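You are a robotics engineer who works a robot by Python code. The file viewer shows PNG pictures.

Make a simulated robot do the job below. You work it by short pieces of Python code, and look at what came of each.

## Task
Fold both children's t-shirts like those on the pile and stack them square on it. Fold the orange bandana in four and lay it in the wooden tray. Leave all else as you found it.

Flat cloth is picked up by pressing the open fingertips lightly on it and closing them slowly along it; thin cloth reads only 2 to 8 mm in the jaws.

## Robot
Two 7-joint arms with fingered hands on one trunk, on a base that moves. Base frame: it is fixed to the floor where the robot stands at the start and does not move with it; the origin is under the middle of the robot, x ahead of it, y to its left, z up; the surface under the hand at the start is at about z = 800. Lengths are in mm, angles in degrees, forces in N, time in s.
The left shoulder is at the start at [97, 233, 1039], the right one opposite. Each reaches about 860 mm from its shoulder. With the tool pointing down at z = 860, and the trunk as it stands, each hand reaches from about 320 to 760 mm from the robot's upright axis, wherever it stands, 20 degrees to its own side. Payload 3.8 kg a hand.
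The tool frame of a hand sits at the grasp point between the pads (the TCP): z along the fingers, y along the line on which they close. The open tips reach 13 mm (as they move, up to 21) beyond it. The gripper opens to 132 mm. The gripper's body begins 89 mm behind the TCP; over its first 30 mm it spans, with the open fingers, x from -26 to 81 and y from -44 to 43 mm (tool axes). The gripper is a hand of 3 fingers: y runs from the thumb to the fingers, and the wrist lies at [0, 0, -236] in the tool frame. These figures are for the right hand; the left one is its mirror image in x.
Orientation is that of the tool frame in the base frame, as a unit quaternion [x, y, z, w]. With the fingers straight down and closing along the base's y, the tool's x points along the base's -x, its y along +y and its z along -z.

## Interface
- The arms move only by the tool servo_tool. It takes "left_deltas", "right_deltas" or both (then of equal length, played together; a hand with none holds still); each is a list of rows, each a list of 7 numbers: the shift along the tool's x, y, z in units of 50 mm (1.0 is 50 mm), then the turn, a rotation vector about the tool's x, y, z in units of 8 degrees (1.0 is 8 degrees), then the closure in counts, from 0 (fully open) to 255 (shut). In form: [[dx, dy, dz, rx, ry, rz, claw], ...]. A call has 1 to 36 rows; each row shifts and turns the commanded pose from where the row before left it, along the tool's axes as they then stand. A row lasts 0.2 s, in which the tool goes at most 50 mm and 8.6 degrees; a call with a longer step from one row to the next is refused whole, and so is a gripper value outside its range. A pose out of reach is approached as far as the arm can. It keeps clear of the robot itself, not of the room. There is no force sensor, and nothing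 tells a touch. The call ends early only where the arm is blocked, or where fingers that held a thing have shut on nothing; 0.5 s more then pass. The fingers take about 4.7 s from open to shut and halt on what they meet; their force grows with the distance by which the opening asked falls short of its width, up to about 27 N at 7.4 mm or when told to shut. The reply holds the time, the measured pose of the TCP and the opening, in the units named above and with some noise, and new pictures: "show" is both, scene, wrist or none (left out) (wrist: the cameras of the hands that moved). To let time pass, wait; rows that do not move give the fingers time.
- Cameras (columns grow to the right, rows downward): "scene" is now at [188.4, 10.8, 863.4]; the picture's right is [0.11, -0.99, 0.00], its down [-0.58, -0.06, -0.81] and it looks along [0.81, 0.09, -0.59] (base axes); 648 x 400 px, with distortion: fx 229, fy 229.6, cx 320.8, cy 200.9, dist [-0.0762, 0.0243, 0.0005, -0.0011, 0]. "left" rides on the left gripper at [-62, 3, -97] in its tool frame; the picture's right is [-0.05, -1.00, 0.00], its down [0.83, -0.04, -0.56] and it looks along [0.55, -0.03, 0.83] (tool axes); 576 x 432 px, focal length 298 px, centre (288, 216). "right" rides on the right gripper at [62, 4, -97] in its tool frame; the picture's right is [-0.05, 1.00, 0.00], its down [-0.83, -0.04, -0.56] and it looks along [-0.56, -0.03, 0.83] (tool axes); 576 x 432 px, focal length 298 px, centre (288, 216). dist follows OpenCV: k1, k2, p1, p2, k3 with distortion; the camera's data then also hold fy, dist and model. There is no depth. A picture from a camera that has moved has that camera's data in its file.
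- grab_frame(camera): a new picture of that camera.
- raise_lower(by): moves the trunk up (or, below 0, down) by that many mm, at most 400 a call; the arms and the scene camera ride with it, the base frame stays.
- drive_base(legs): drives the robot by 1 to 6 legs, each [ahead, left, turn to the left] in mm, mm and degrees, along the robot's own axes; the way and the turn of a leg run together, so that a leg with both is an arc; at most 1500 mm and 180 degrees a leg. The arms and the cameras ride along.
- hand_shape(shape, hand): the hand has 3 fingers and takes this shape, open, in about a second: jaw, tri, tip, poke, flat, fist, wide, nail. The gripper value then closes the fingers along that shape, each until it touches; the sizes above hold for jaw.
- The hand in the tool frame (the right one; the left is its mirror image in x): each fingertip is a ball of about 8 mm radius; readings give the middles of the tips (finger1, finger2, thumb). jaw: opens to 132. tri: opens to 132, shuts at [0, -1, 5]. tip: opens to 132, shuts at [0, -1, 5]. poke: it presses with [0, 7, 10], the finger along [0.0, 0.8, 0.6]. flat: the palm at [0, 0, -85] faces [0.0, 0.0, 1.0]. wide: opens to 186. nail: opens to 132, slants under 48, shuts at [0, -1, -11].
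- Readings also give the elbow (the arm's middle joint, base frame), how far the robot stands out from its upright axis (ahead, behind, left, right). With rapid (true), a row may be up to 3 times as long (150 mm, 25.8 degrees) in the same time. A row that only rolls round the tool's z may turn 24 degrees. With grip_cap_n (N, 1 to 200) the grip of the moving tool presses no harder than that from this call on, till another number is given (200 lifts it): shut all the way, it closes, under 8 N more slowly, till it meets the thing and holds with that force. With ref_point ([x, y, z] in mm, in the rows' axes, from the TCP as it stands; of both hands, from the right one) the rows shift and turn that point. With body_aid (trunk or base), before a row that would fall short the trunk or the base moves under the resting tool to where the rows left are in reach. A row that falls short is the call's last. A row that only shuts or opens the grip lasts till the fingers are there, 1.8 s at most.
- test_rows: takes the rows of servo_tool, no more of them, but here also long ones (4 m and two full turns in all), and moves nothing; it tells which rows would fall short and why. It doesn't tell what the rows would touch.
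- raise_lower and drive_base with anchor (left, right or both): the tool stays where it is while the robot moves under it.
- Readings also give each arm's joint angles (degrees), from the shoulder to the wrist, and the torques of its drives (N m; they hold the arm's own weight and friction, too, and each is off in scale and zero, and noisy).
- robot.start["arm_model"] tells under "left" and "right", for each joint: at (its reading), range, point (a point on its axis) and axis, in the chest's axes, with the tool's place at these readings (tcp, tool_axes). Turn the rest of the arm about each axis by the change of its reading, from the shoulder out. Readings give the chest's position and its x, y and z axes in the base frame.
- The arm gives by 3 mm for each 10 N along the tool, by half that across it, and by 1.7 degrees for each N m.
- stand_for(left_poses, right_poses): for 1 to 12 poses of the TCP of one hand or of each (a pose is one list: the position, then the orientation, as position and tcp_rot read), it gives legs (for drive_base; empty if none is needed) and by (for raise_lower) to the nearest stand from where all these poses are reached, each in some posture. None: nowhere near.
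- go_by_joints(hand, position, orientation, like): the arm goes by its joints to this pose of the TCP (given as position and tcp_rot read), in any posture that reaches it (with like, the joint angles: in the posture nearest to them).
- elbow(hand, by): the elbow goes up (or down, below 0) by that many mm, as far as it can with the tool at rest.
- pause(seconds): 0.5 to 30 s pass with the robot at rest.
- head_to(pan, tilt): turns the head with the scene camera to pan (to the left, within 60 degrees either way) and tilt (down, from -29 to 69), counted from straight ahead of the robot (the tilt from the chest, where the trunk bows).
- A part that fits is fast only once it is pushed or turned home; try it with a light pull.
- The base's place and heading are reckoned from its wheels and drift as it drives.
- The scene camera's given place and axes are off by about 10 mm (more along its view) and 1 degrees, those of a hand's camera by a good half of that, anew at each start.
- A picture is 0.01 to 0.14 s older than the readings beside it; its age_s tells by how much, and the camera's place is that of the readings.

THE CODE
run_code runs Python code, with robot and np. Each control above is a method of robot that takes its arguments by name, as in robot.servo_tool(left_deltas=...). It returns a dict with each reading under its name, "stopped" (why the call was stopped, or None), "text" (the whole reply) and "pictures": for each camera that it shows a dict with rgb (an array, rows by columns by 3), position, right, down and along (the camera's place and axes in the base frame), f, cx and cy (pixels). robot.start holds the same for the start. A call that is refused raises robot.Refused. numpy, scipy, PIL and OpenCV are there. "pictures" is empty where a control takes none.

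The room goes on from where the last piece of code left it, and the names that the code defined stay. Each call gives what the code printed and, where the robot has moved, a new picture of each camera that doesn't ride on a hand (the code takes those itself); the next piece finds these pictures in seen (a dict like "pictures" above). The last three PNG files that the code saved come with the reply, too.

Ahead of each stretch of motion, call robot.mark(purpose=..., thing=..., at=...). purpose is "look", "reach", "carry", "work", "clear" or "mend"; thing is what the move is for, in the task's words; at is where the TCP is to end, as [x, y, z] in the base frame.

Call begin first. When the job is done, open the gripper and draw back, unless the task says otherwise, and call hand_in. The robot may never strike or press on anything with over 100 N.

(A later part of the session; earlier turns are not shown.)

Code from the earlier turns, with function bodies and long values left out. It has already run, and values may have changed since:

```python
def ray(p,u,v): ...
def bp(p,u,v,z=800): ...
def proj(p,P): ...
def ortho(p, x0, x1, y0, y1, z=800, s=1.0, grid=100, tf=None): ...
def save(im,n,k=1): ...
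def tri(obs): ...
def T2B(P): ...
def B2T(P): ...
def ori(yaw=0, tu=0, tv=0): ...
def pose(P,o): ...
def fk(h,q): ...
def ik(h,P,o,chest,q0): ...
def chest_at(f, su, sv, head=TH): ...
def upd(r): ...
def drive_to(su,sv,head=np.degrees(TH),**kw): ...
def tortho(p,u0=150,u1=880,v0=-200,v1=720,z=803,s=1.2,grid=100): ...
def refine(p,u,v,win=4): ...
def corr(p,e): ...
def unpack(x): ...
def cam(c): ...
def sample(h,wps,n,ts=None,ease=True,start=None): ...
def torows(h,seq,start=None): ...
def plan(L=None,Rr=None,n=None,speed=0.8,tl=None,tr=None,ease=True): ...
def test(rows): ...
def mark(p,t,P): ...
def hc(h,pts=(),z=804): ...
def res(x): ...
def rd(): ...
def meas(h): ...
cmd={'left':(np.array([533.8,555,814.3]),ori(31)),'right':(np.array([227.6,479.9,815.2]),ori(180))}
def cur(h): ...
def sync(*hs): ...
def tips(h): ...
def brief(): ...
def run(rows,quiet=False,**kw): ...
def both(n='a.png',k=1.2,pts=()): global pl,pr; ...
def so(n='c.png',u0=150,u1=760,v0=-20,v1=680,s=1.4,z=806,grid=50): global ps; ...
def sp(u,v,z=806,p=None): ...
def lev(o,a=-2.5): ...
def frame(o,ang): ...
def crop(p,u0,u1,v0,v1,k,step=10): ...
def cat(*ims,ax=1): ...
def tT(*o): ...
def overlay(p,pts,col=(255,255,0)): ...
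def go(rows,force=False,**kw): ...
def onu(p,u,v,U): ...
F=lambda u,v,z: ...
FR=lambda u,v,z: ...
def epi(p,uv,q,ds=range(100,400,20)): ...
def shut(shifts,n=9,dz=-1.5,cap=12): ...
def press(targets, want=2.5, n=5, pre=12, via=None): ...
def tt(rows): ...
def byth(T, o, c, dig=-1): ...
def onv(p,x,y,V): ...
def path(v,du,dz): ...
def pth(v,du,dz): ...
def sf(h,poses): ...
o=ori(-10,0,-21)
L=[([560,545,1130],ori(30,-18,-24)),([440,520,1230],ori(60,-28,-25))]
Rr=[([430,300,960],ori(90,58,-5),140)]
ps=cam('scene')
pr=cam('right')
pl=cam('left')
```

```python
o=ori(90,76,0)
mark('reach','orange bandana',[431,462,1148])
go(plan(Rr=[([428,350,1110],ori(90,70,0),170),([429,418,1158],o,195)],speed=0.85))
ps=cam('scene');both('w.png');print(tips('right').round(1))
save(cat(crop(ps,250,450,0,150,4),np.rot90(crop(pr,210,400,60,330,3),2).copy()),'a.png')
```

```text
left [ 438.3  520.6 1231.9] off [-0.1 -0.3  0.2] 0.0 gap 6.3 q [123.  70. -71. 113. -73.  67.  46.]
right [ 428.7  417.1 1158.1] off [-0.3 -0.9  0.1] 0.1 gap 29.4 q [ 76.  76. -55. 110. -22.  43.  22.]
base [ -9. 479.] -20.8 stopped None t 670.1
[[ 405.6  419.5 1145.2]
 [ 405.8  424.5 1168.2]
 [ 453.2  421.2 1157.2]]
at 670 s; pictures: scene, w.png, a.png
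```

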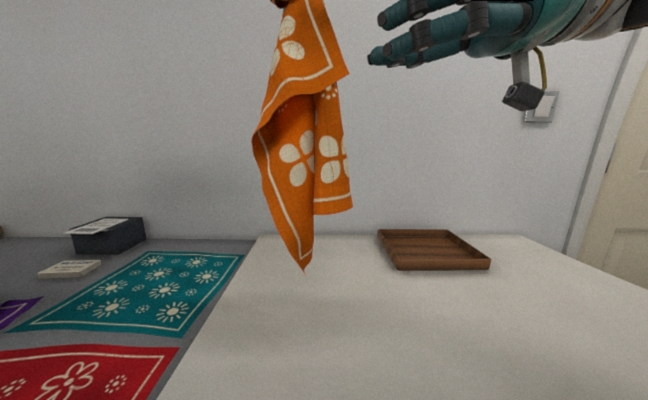

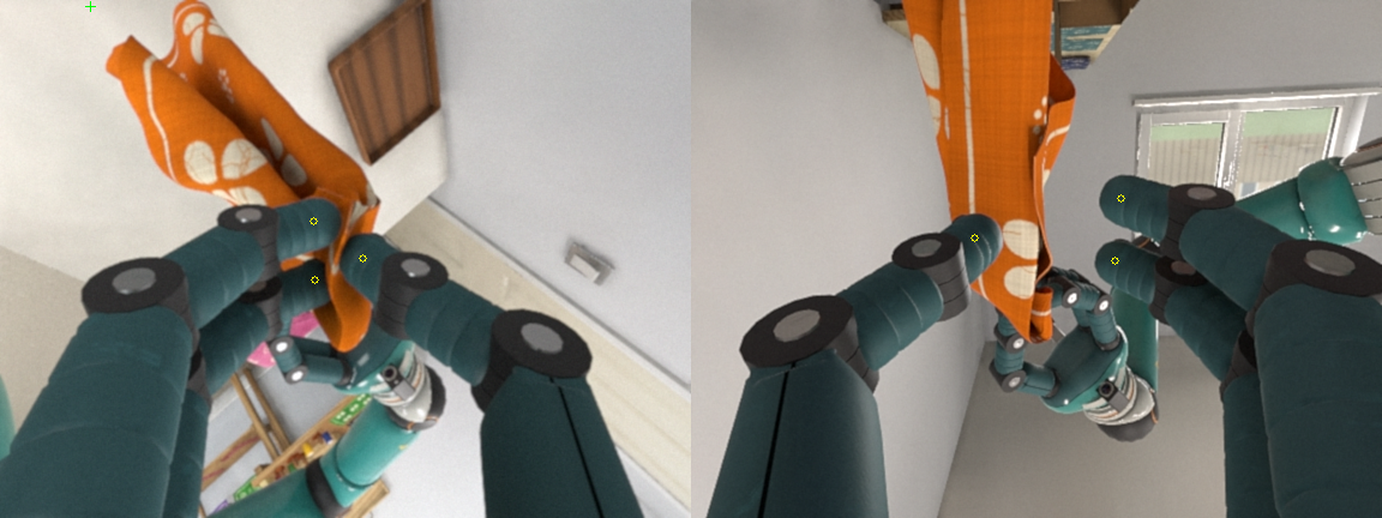

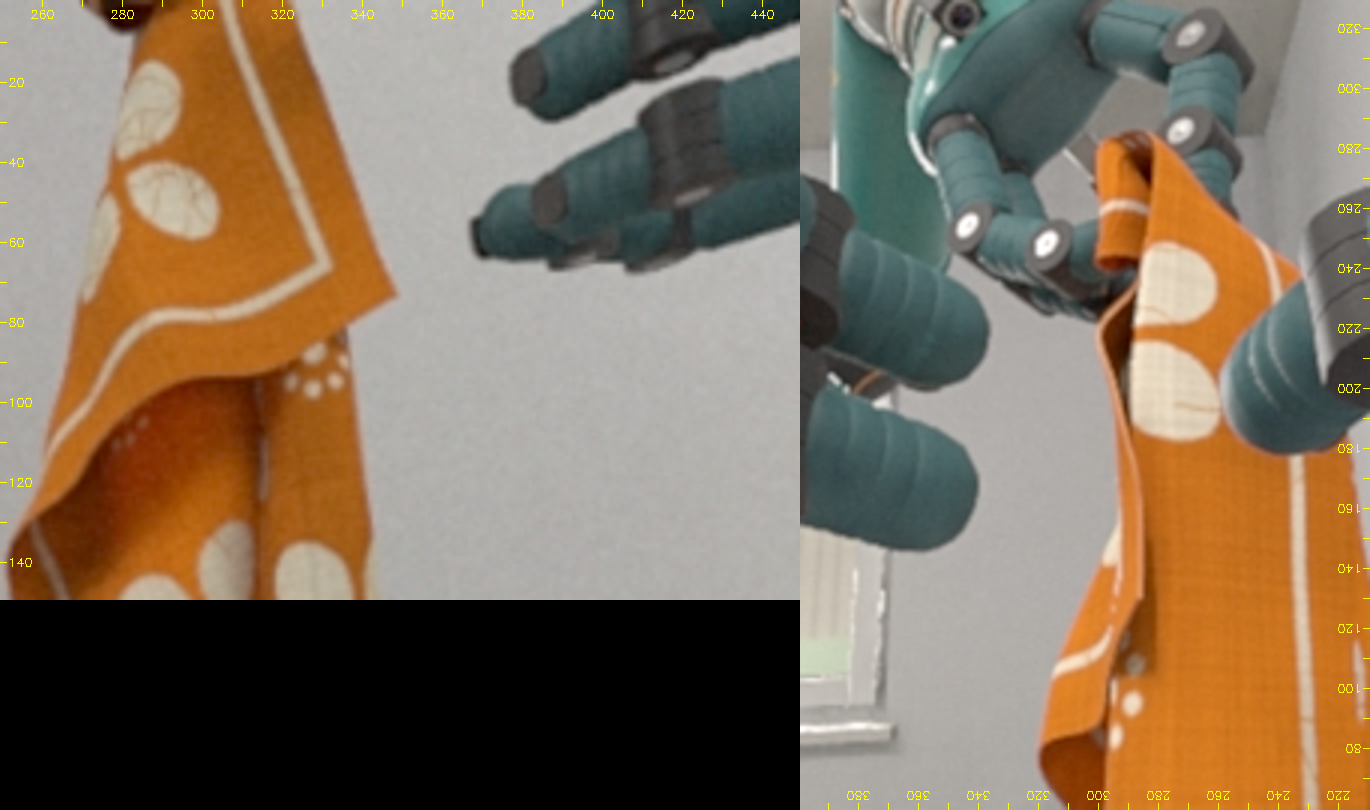

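```python
B=tT((ps,349,73),(pr,286,130));print(B)
B=B[0];P=B+[-3,11,8]
go(plan(Rr=[(P,o,212),(P+[0,1,0],o,255)],n=8,tr=[0.45,1],ease=False),grip_cap_n=13)
ps=cam('scene');both('w.png');print(tips('right').round(1))
```

```text
(array([ 432.1,  451.8, 1137.5]), [array([-0.5,  4.6]), array([2.6, 8.2])])
left [ 438.4  520.9 1231.8] off [0.  0.  0.1] 0.0 gap 6.3 q [123.  70. -71. 113. -73.  67.  46.]
right [ 428.4  462.8 1145.9] off [-0.7 -1.   0.4] 0.1 gap 5.1 q [ 79.  71. -59. 111. -26.  36.  25.]
base [ -9. 479.] -20.8 stopped None t 673.8
[[ 422.6  461.8 1133.7]
 [ 422.5  468.7 1157.2]
 [ 433.9  463.6 1145.3]]
at 674 s; pictures: scene, w.png
```

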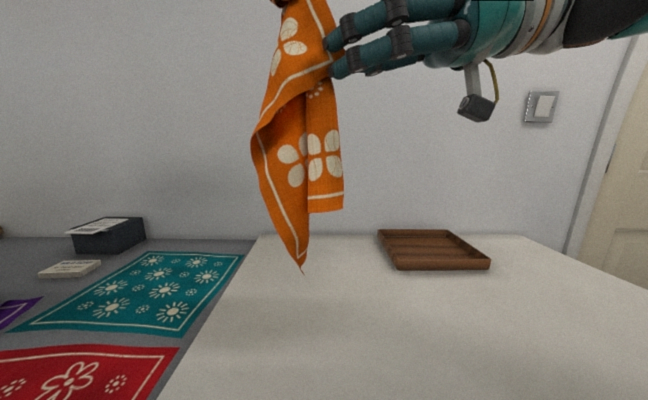

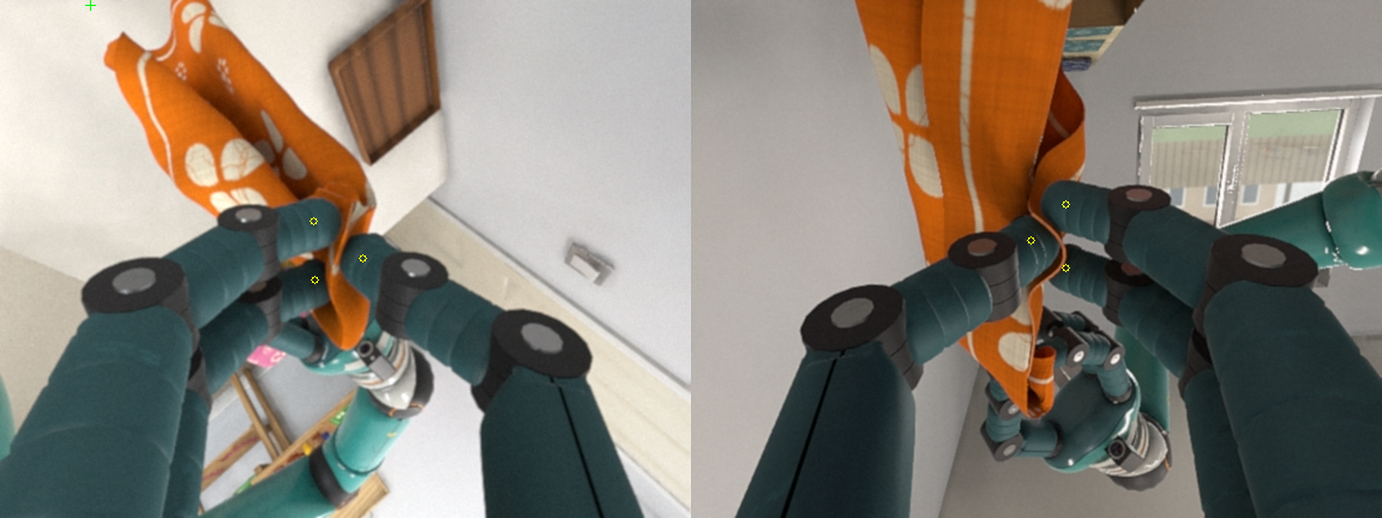

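```python
mark('clear','orange bandana',[430,630,1000])
go(plan(L=[([438,524,1233],None,205),([438,560,1245],None,185)],n=7,tl=[0.6,1],ease=False),quiet=True)
mark('carry','orange bandana',[430,410,1260])
L=[([435,620,1180],ori(80,-45,-15),170),([430,610,1000],ori(90,-66,0),150)]
Rr=[([429,430,1200],ori(90,55,-10)),([430,410,1260],ori(90,32,-22))]
go(plan(L=L,Rr=Rr,speed=0.7))
ps=cam('scene');both('w.png')
```

```text
left [ 429.5  609.8 1000.1] off [-0.5 -0.2  0.1] 0.1 gap 52.8 q [ 70.  80. -70. 105. -21.  46.   1.]
right [ 430.2  407.6 1260.8] off [ 0.2 -2.4  0.8] 0.3 gap 0.0 q [129.  76. -77. 110. -61.  65.  68.]
base [ -9. 479.] -20.8 stopped None t 680.1
at 680 s; pictures: scene, w.png
```

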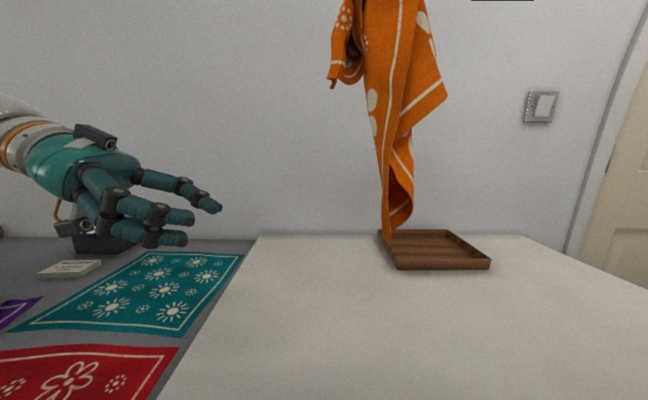

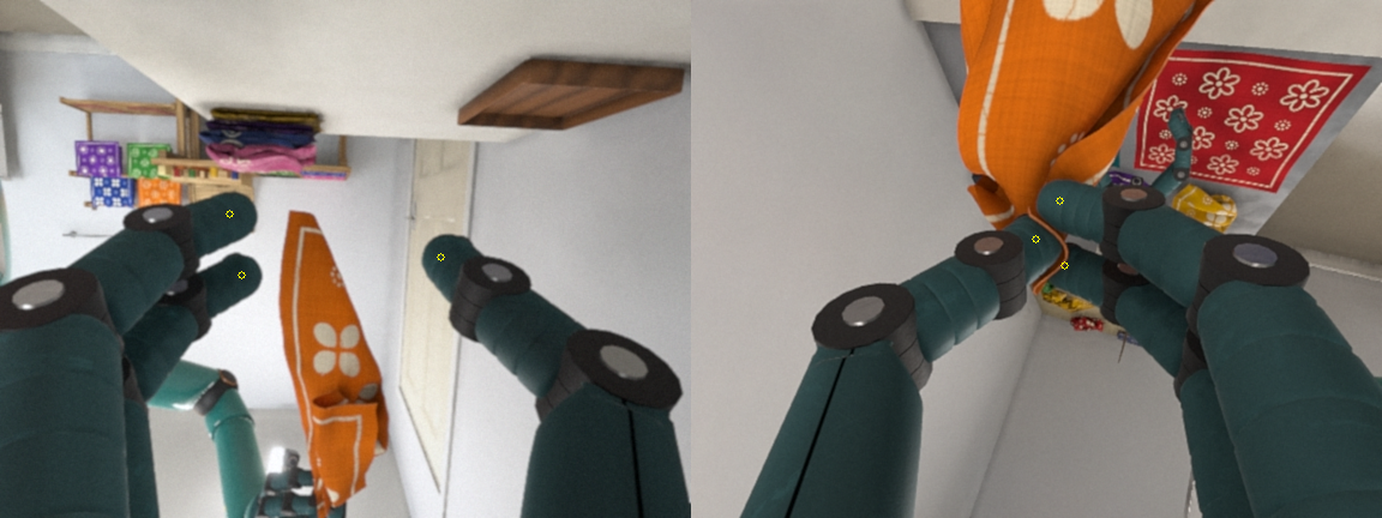

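```python
sync()
save(cat(crop(ps,310,460,0,260,4),np.rot90(crop(pl,210,345,160,432,4),2).copy()),'a.png');save(crop(pr,200,400,60,290,5),'b.png')
```

```text
at 680 s; pictures: a.png, b.png
```

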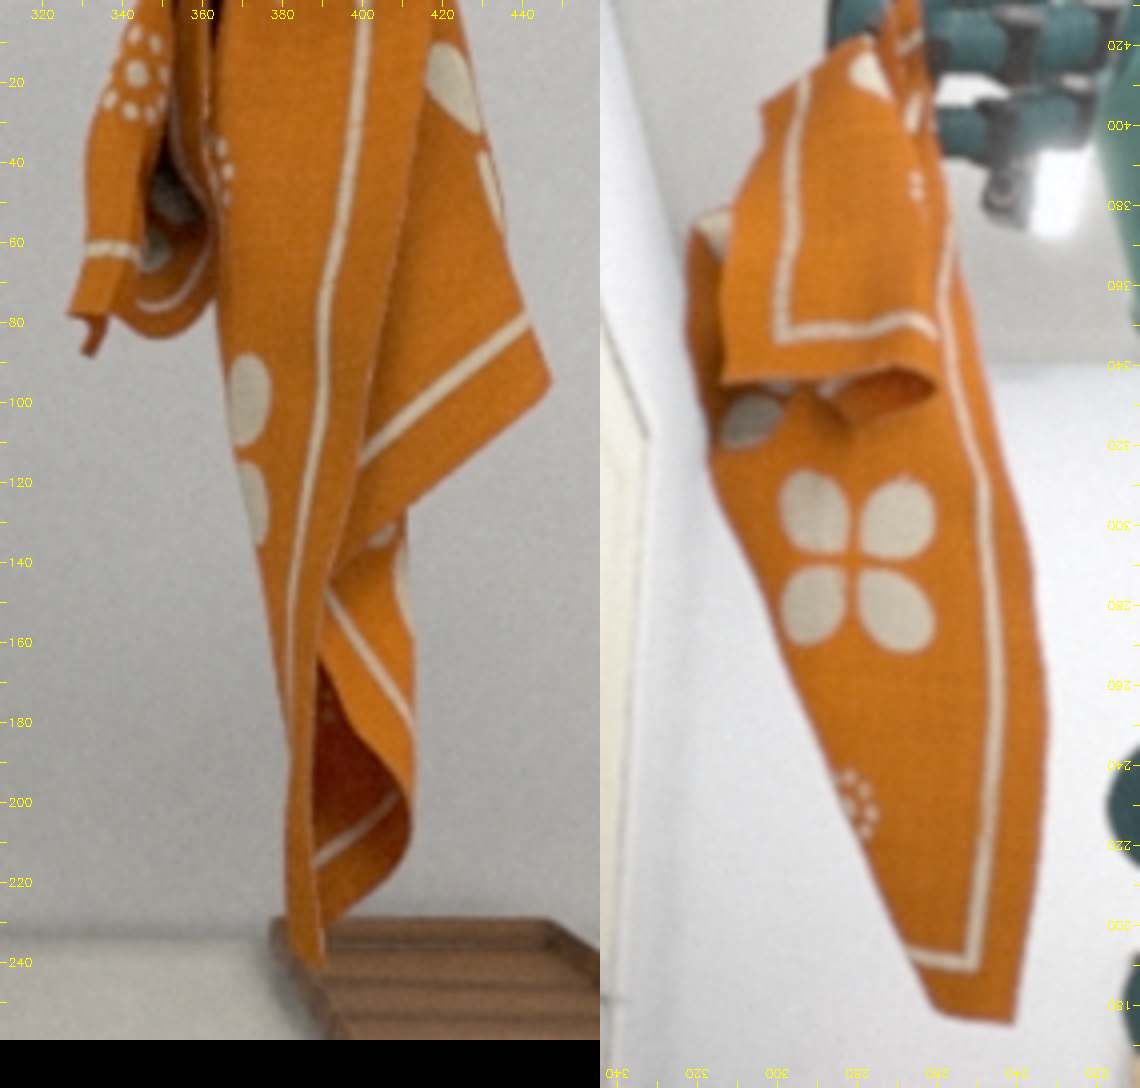

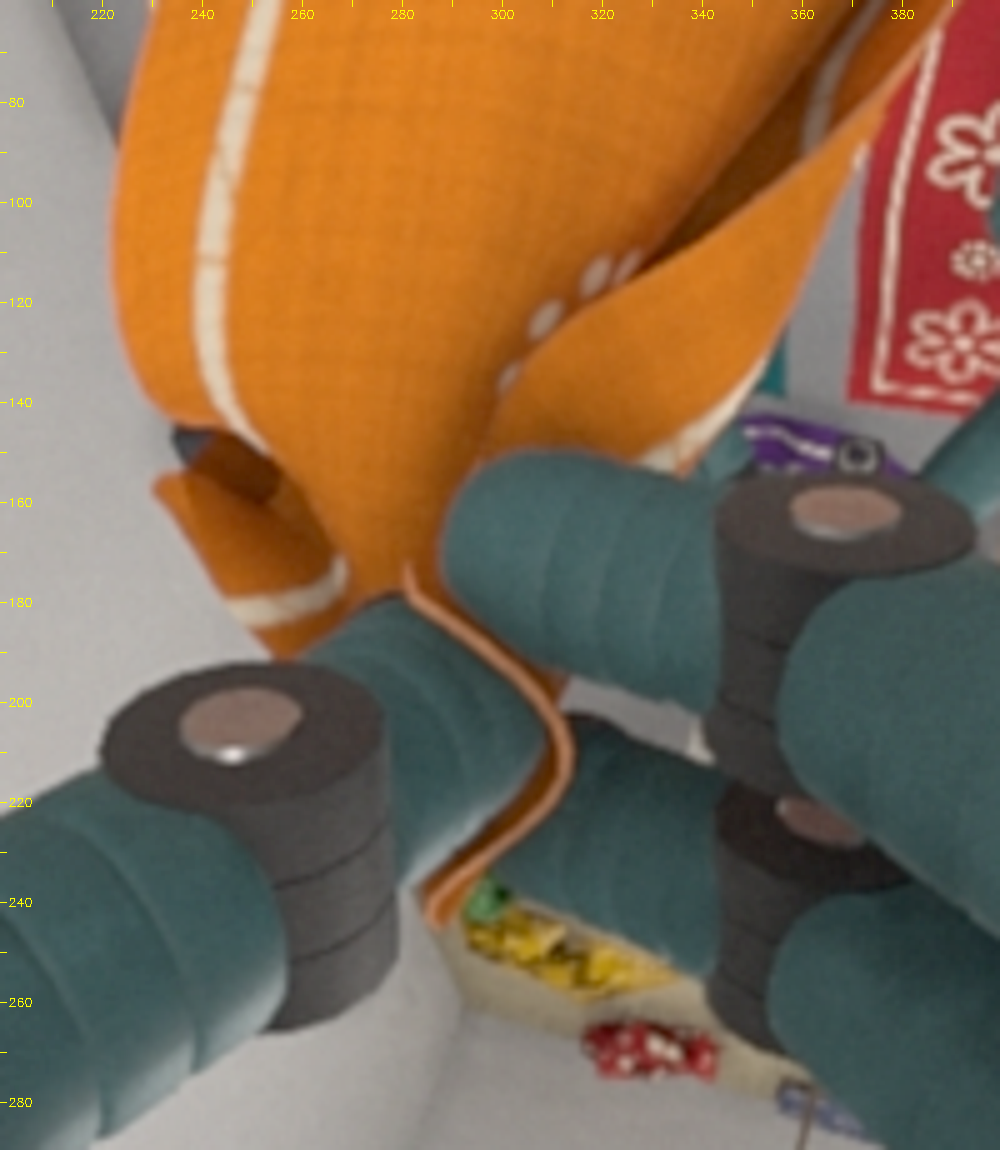

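```python
mark('mend','orange bandana',[410,530,1140])
Rr=[([430,410,1250],ori(175,18,-22))]
L=[([415,560,1125],ori(90,-72,0),165)]
go(plan(L=L,Rr=Rr,speed=0.6))
ps=cam('scene');both('w.png')
ps=cam('scene');pl=cam('left')
save(cat(crop(ps,270,460,0,260,4),np.rot90(crop(pl,190,360,30,330,3),2).copy()),'a.png')
```

```text
left [ 415.7  559.5 1124.7] off [ 0.7 -0.5 -0.3] 0.1 gap 46.2 q [ 81.  83. -67. 113. -16.  43.  13.]
right [ 429.2  410.4 1249.9] off [-0.8  0.4 -0.1] 0.3 gap 0.0 q [128.  67. -71. 106. -69.  81. -11.]
base [ -9. 479.] -20.8 stopped None t 685.6
at 686 s; pictures: scene, w.png, a.png
```

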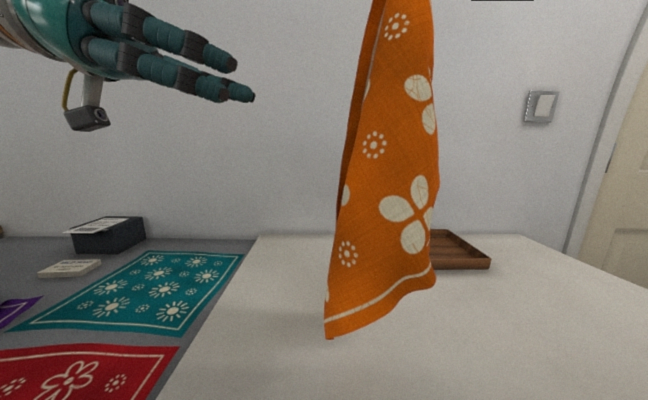

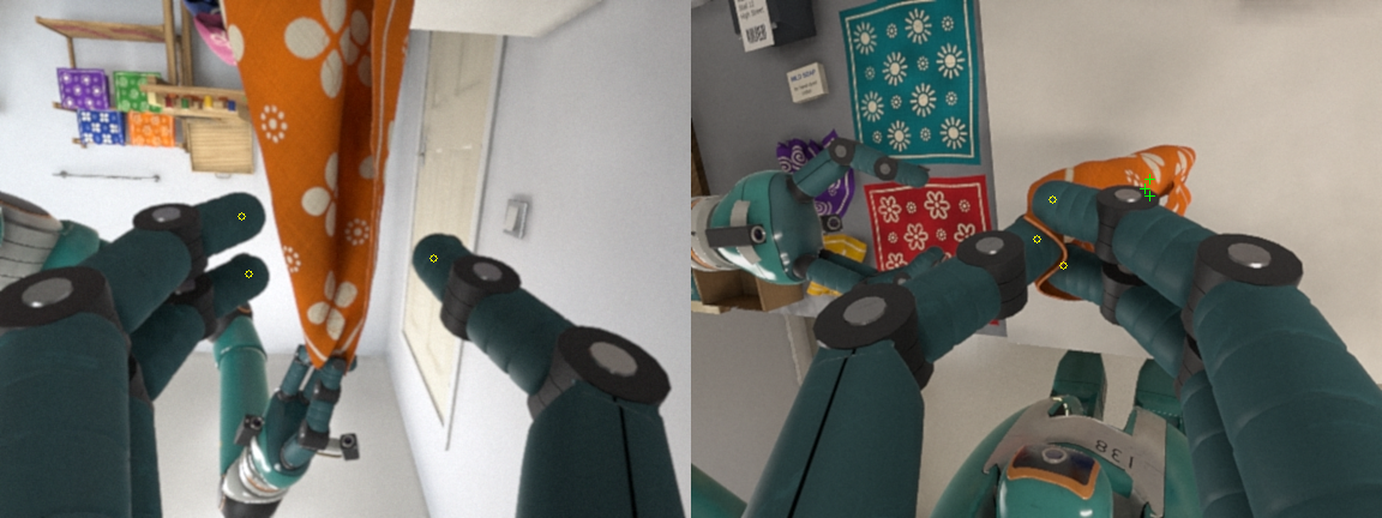

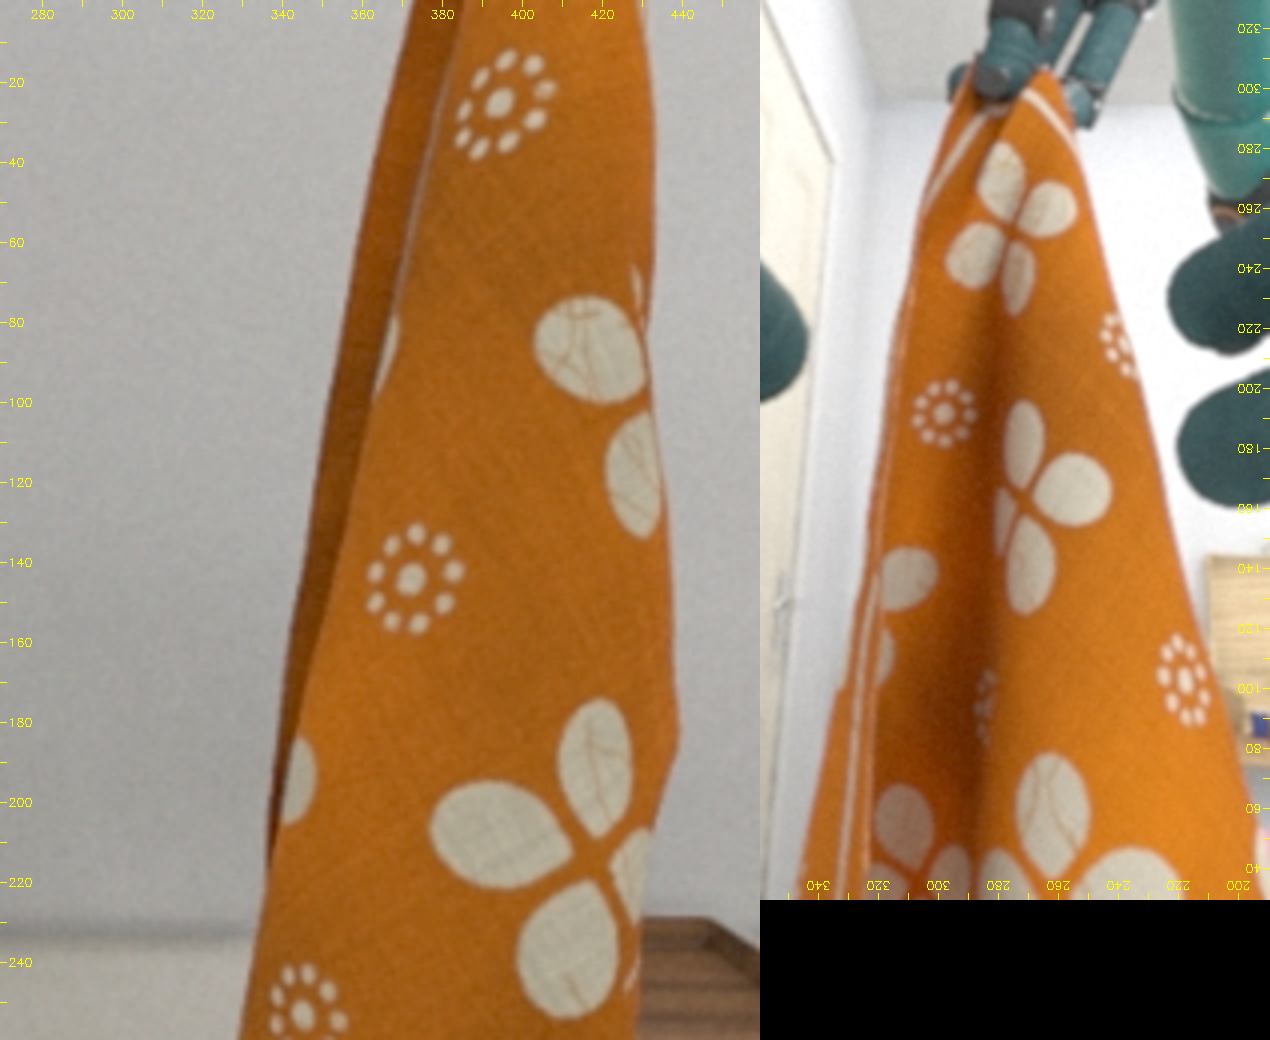

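```python
mark('reach','orange bandana',[455,560,990])
go(plan(L=[([450,565,985],ori(90,-68,0),160)],speed=0.8))
ps=cam('scene');both('w.png')
save(cat(crop(ps,300,460,100,350,4),np.rot90(crop(pl,170,380,30,400,3),2).copy()),'a.png')
```

```text
left [449.6 565.2 984.5] off [-0.4  0.2 -0.5] 0.3 gap 48.0 q [ 72.  72. -73. 101. -21.  43.   1.]
right [ 429.3  410.5 1249.5] off [-0.7  0.5 -0.5] 0.3 gap 0.0 q [127.  66. -71. 106. -69.  81. -12.]
base [ -9. 479.] -20.8 stopped None t 687.9
at 688 s; pictures: scene, w.png, a.png
```

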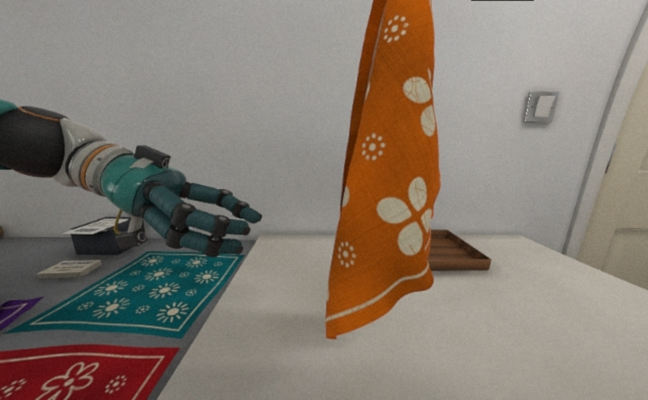

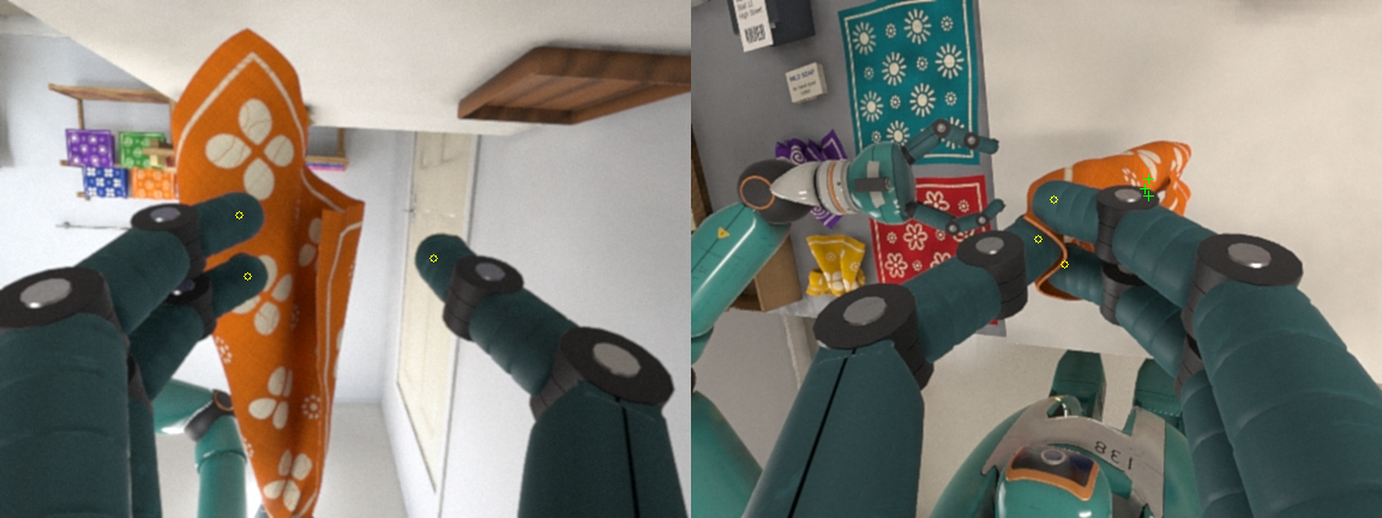

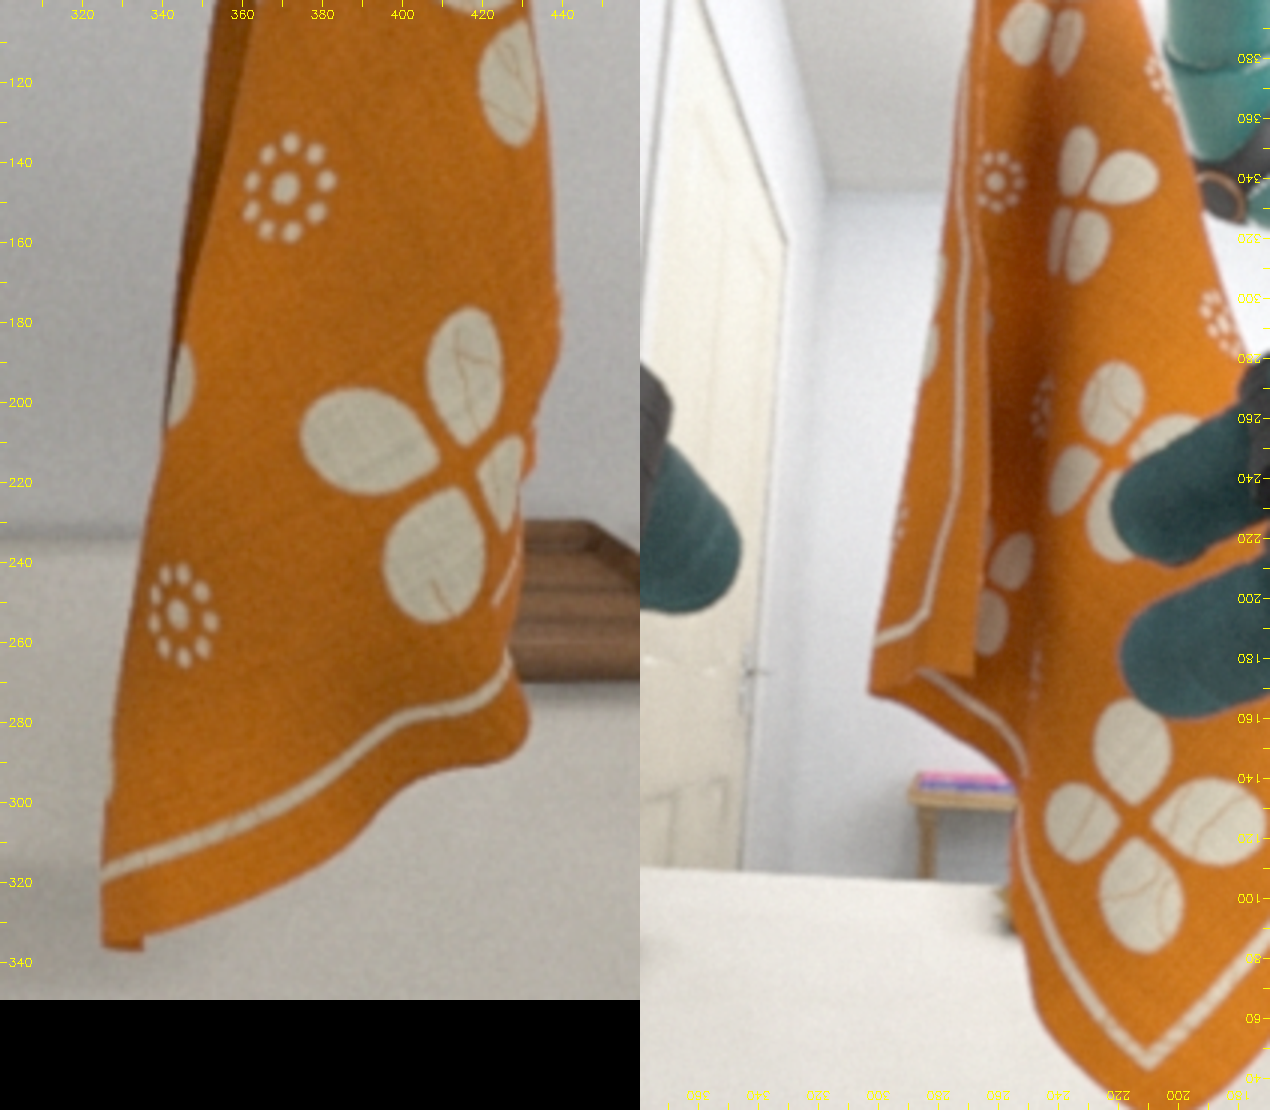

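```python
for a,b in epi(pl,(268,174),ps,range(180,280,10)): print(a,b,round(np.linalg.norm(a-meas('right')[0])),np.round(proj(pr,T2B(a))))
```

```text
[441. 502. 971.] [298. 238.] 293 [301. 156.]
[441. 492. 972.] [307. 238.] 289 [308. 156.]
[440. 482. 972.] [316. 238.] 287 [315. 156.]
[440. 472. 973.] [325. 237.] 283 [322. 156.]
[439. 462. 974.] [333. 237.] 280 [330. 157.]
[439. 452. 974.] [342. 237.] 279 [337. 156.]
[439. 442. 975.] [351. 236.] 276 [345. 156.]
[438. 432. 975.] [360. 236.] 275 [353. 156.]
[438. 422. 976.] [369. 236.] 274 [361. 156.]
[437. 412. 976.] [378. 235.] 274 [370. 157.]
at 688 s; pictures: none, as the robot has not moved
```

```python
p0=pl
o=ori(90,-70,0)
mark('reach','orange bandana',[446,444,988])
go(plan(L=[([447,488,1000],o,208)],speed=0.5))
ps=cam('scene');both('w.png')
save(cat(crop(ps,270,430,150,300,5),np.rot90(crop(pl,180,400,30,280,3),2).copy()),'a.png')
```

```text
left [ 447.   487.7 1000.2] off [ 0.  -0.3  0.2] 0.2 gap 23.7 q [ 76.  64. -75. 104. -24.  33.   8.]
right [ 429.3  410.6 1249.7] off [-0.7  0.6 -0.3] 0.3 gap 0.0 q [127.  66. -71. 106. -69.  81. -12.]
base [ -9. 479.] -20.8 stopped None t 689.7
at 690 s; pictures: scene, w.png, a.png
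```

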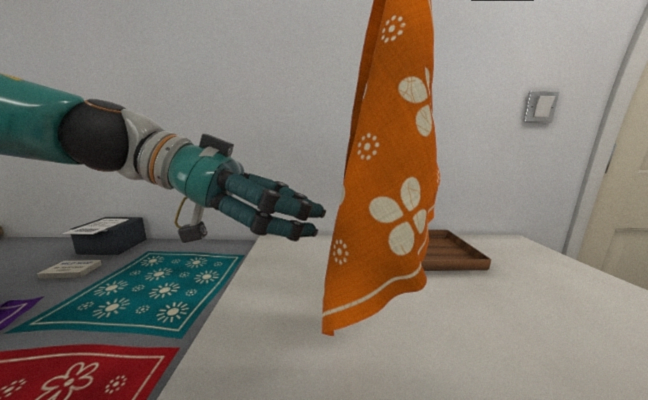

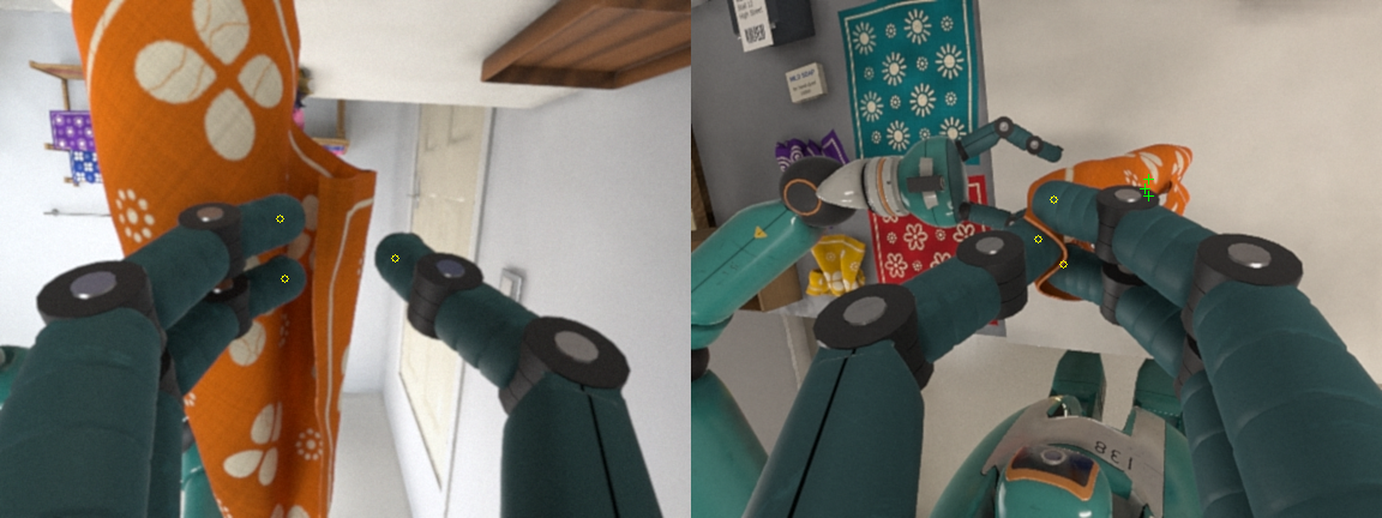

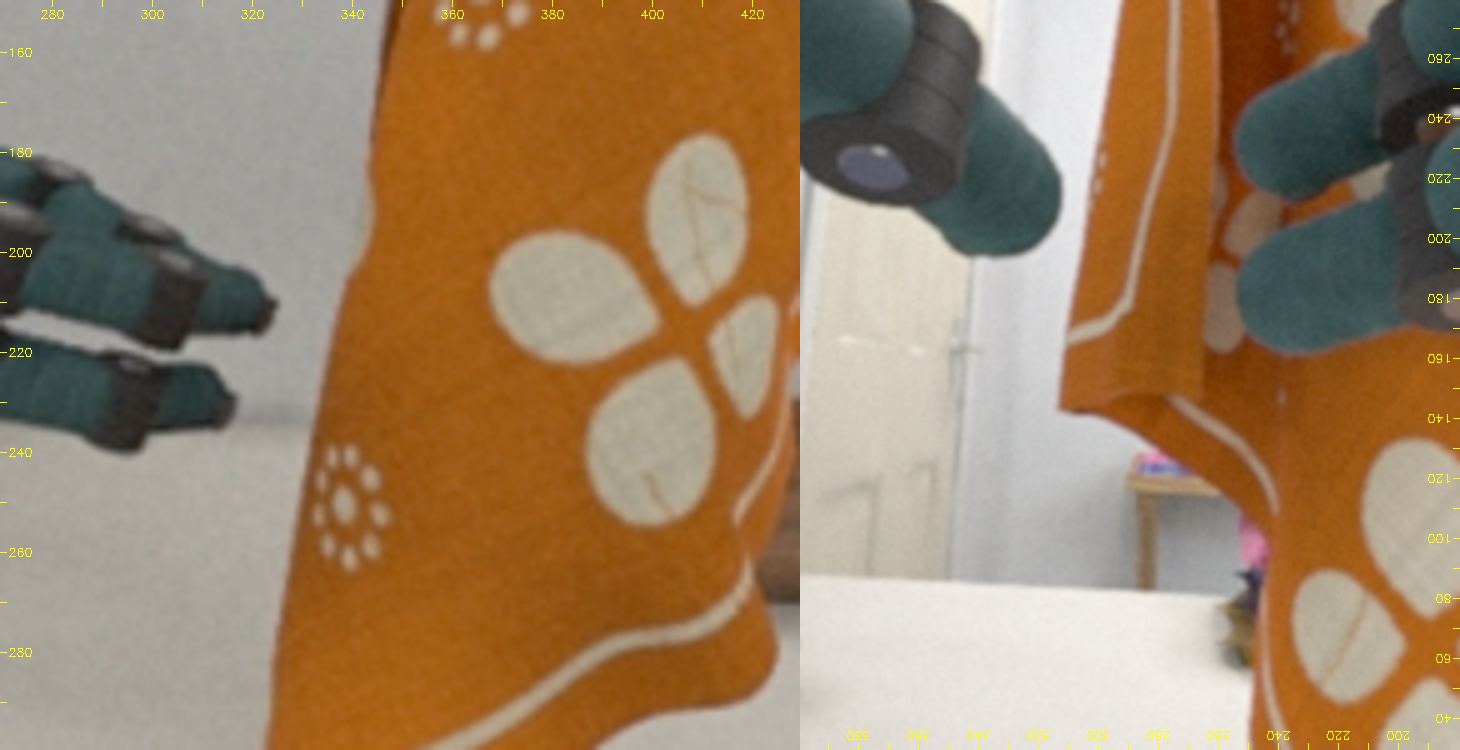

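```python
both('a.png')
brief()
print(cmd)
```

```text
left [ 447.   487.7 1000.2] off [ 0.  -0.3  0.2] 0.2 gap 23.7 q [ 76.  64. -75. 104. -24.  33.   8.]
right [ 429.3  410.6 1249.7] off [-0.7  0.6 -0.3] 0.3 gap 0.0 q [127.  66. -71. 106. -69.  81. -12.]
base [ -9. 479.] -20.8 stopped None t 689.7
{'left': (array([ 447.,  488., 1000.]), Rotation.from_matrix(array([[-0.1, -0.9, -0.3],
                            [-0.3,  0.4, -0.9],
                            [ 0.9, -0. , -0.3]]))), 'right': (array([ 430.,  410., 1250.]), Rotation.from_matrix(array([[ 0.8, -0.4,  0.5],
                            [-0.5, -0.9,  0.2],
                            [ 0.3, -0.3, -0.9]])))}
at 690 s; pictures: a.png
```

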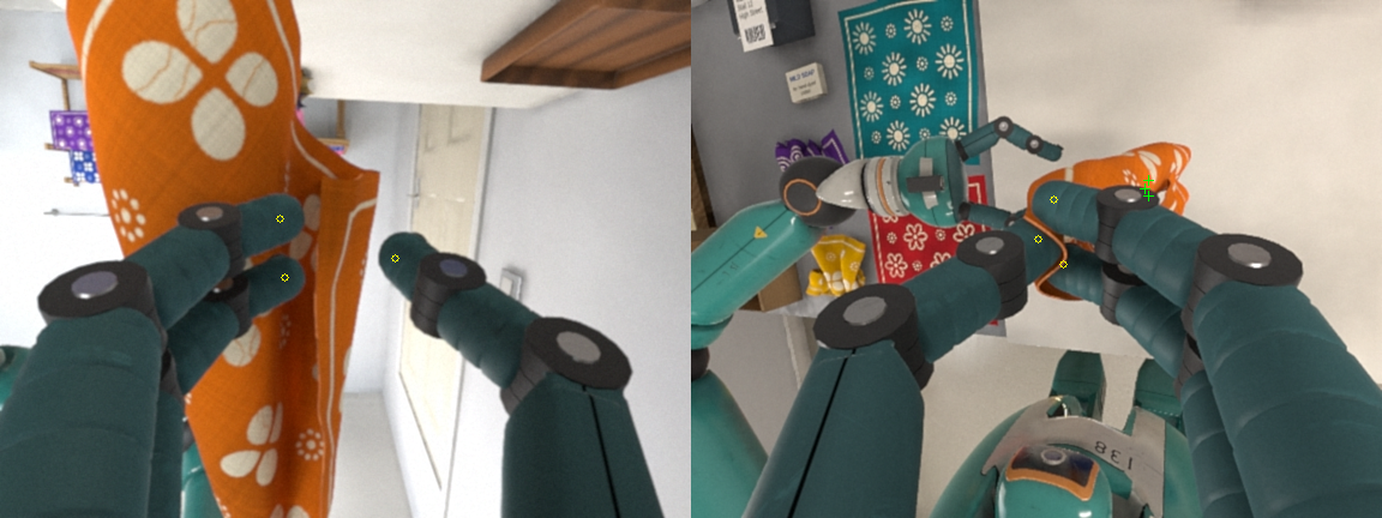

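```python
ps=cam('scene')
save(cat(crop(pl,200,360,80,300,4),crop(ps,240,440,40,340,3)),'a.png')
print(tT((p0,268,174),(pl,266,148)))
for X in [(440,453,974),(446,442,988)]:
    print(X,np.round(proj(pl,T2B(X))),np.round(proj(ps,T2B(X))),np.round(proj(pr,T2B(X))))
print(np.round(tips('left')))
```

```text
(array([439.2, 464.4, 973.5]), [array([-0.4, -0. ]), array([ 0.5, -0.1])])
(440, 453, 974) [269. 149.] [342. 236.] [337. 156.]
(446, 442, 988) [280. 176.] [351. 223.] [343. 150.]
[[ 428.  488.  987.]
 [ 428.  478. 1010.]
 [ 467.  485.  999.]]
at 690 s; pictures: a.png
```

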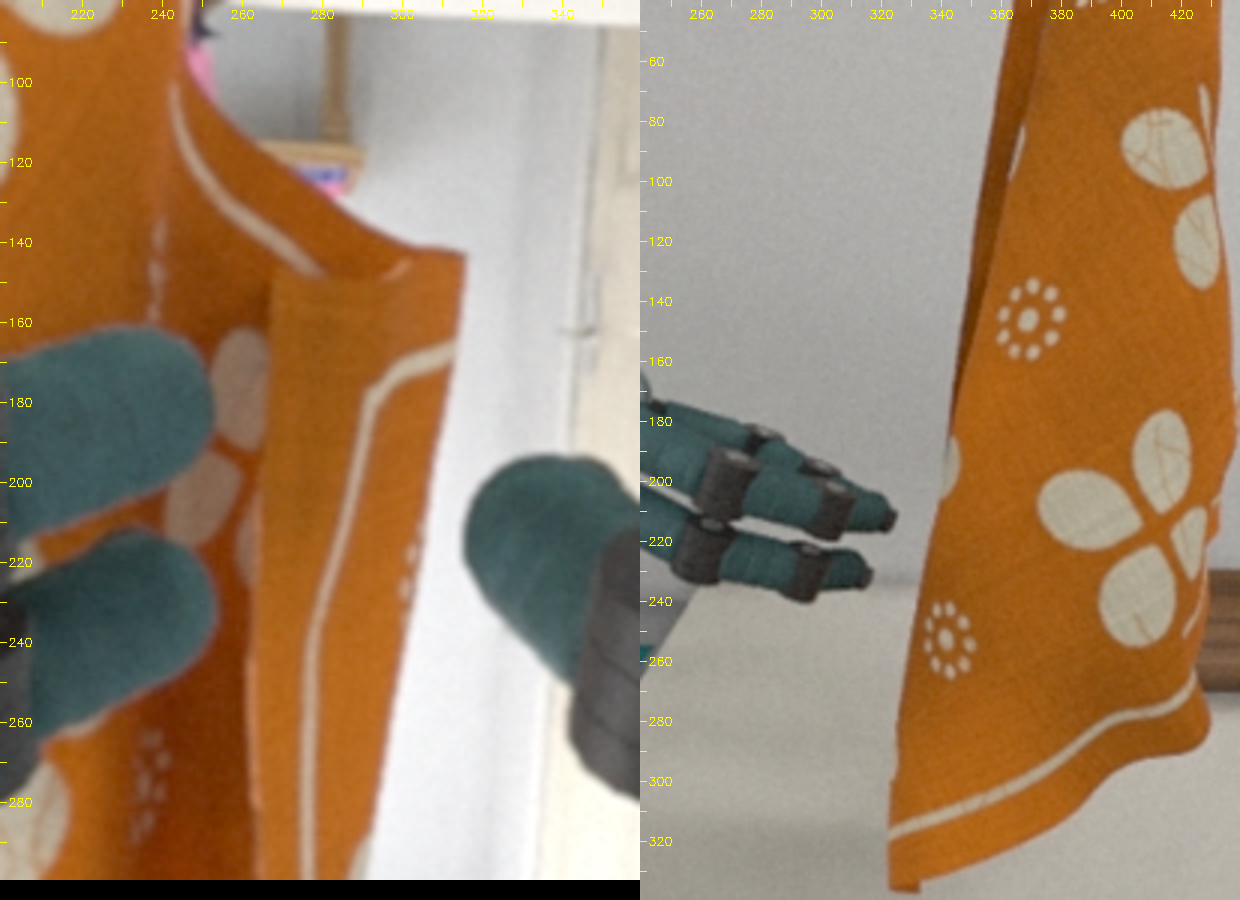

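```python
o=ori(90,-70,0)
mark('reach','orange bandana',(449,441,988))
go(plan(L=[((450,462,993),o,200),((450,441,988),o,200)],n=5),quiet=True)
pl1=cam('left')
go(plan(L=[((447,441,988),o,255)],n=7,ease=False),quiet=True,grip_cap_n=13)
both('b.png');brief()
save(cat(crop(pl1,180,380,80,300,3),crop(pl,180,380,80,300,3)),'a.png')
```

```text
left [447.6 441.5 987.3] off [ 0.6  0.5 -0.7] 0.3 gap 3.3 q [ 79.  57. -78. 102. -27.  27.  10.]
right [ 429.4  410.4 1249.6] off [-0.6  0.4 -0.4] 0.3 gap 0.0 q [127.  66. -71. 106. -69.  81. -12.]
base [ -9. 479.] -20.8 stopped None t 694.8
at 695 s; pictures: scene, b.png, a.png
```

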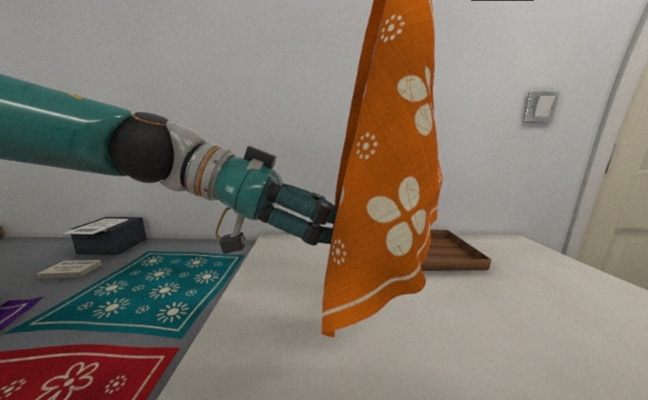

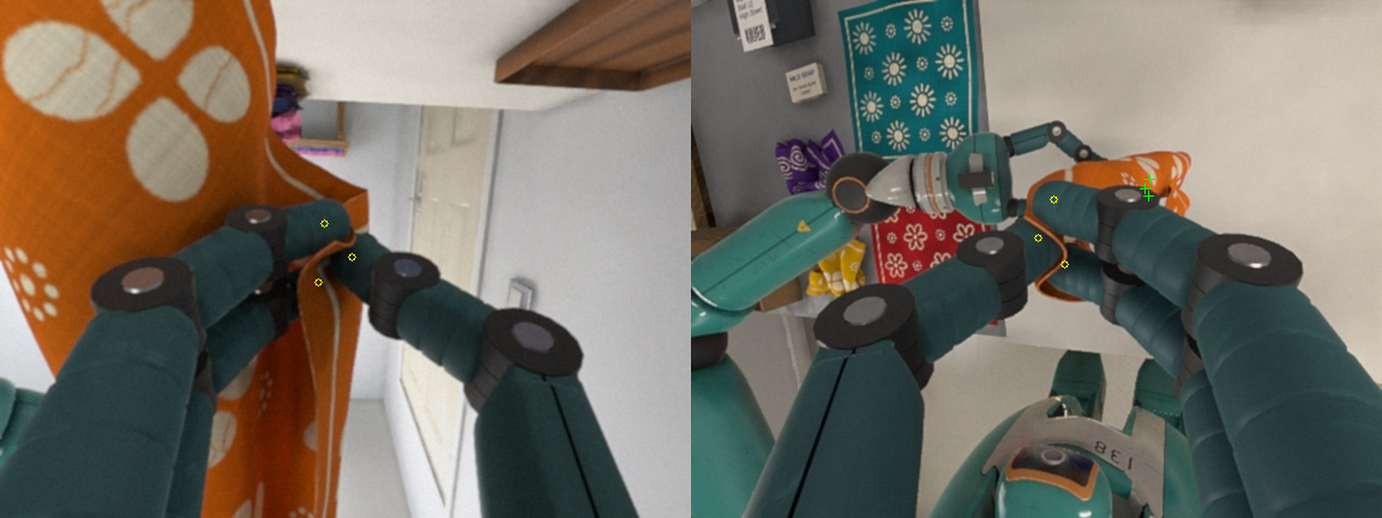

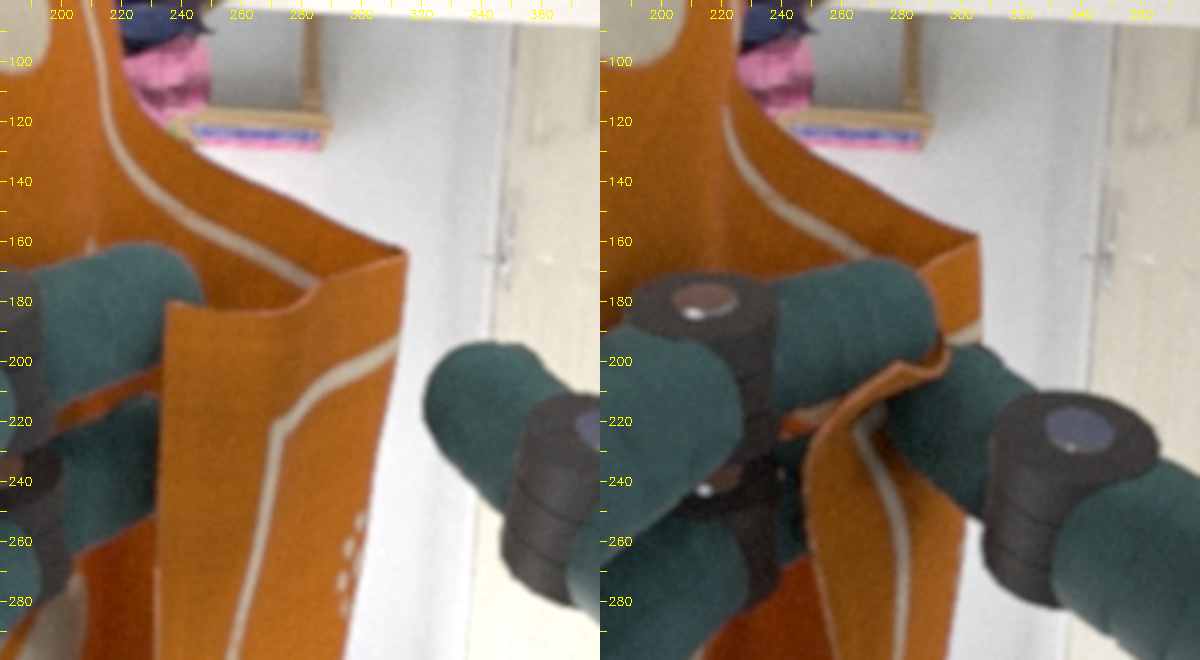

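```python
def arc(th,v=450,uc=425,zc=1150,s=258):
    t=np.radians(th);return np.array([uc+s/2*np.cos(t),v,zc-s/2*np.sin(t)]),np.array([uc-s/2*np.cos(t),v,zc+s/2*np.sin(t)])
for ol,orr in [(ori(0,-15,-20),ori(180,20,-15)),(ori(10,-25,-20),ori(180,30,-20)),(ori(0,0,-25),ori(180,15,0))]:
    a1,b1=arc(55,440,430,1135);a2,b2=arc(25,445,428,1140);a3,b3=arc(0,450,425,1110)
    L=[(a1,ori(60,-50,-8)),(a2,ori(25,-30,-15)),(a3,ol)];Rr=[(b1,ori(176,20,-22)),(b2,ori(178,20,-20)),(b3,orr)]
    print(tt(plan(L=L,Rr=Rr,tl=[.4,.72,1],tr=[.4,.72,1])))
    for tu in (10,20,30):
        L2=L+[((554,570,950),ori(0,-10,-20)),((554,455,830),ori(0,tu,-15))];R2=Rr+[((296,570,950),ori(180,20,-10)),((296,455,830),ori(180,tu,-5))]
        print('  ',tu,tt(plan(L=L2,Rr=R2,n=36,tl=[.2,.35,.5,.75,1],tr=[.2,.35,.5,.75,1])))
print(robot.start['arm_model']['left'])
```

```text
OK
Traceback (most recent call last):
  File "code225", line 9, in <module>
    print('  ',tu,tt(plan(L=L2,Rr=R2,n=36,tl=[.2,.35,.5,.75,1],tr=[.2,.35,.5,.75,1])))
                  ~~^^^^^^^^^^^^^^^^^^^^^^^^^^^^^^^^^^^^^^^^^^^^^^^^^^^^^^^^^^^^^^^^^
  File "code119", line 4, in tt
    t=robot.test_rows(**{h+'_deltas':v for h,v in rows.items()});s=t['text'].split('fingertips at')[0]
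Refused: the rows must be a list of 1 to 36 entries
at 695 s; pictures: scene
```

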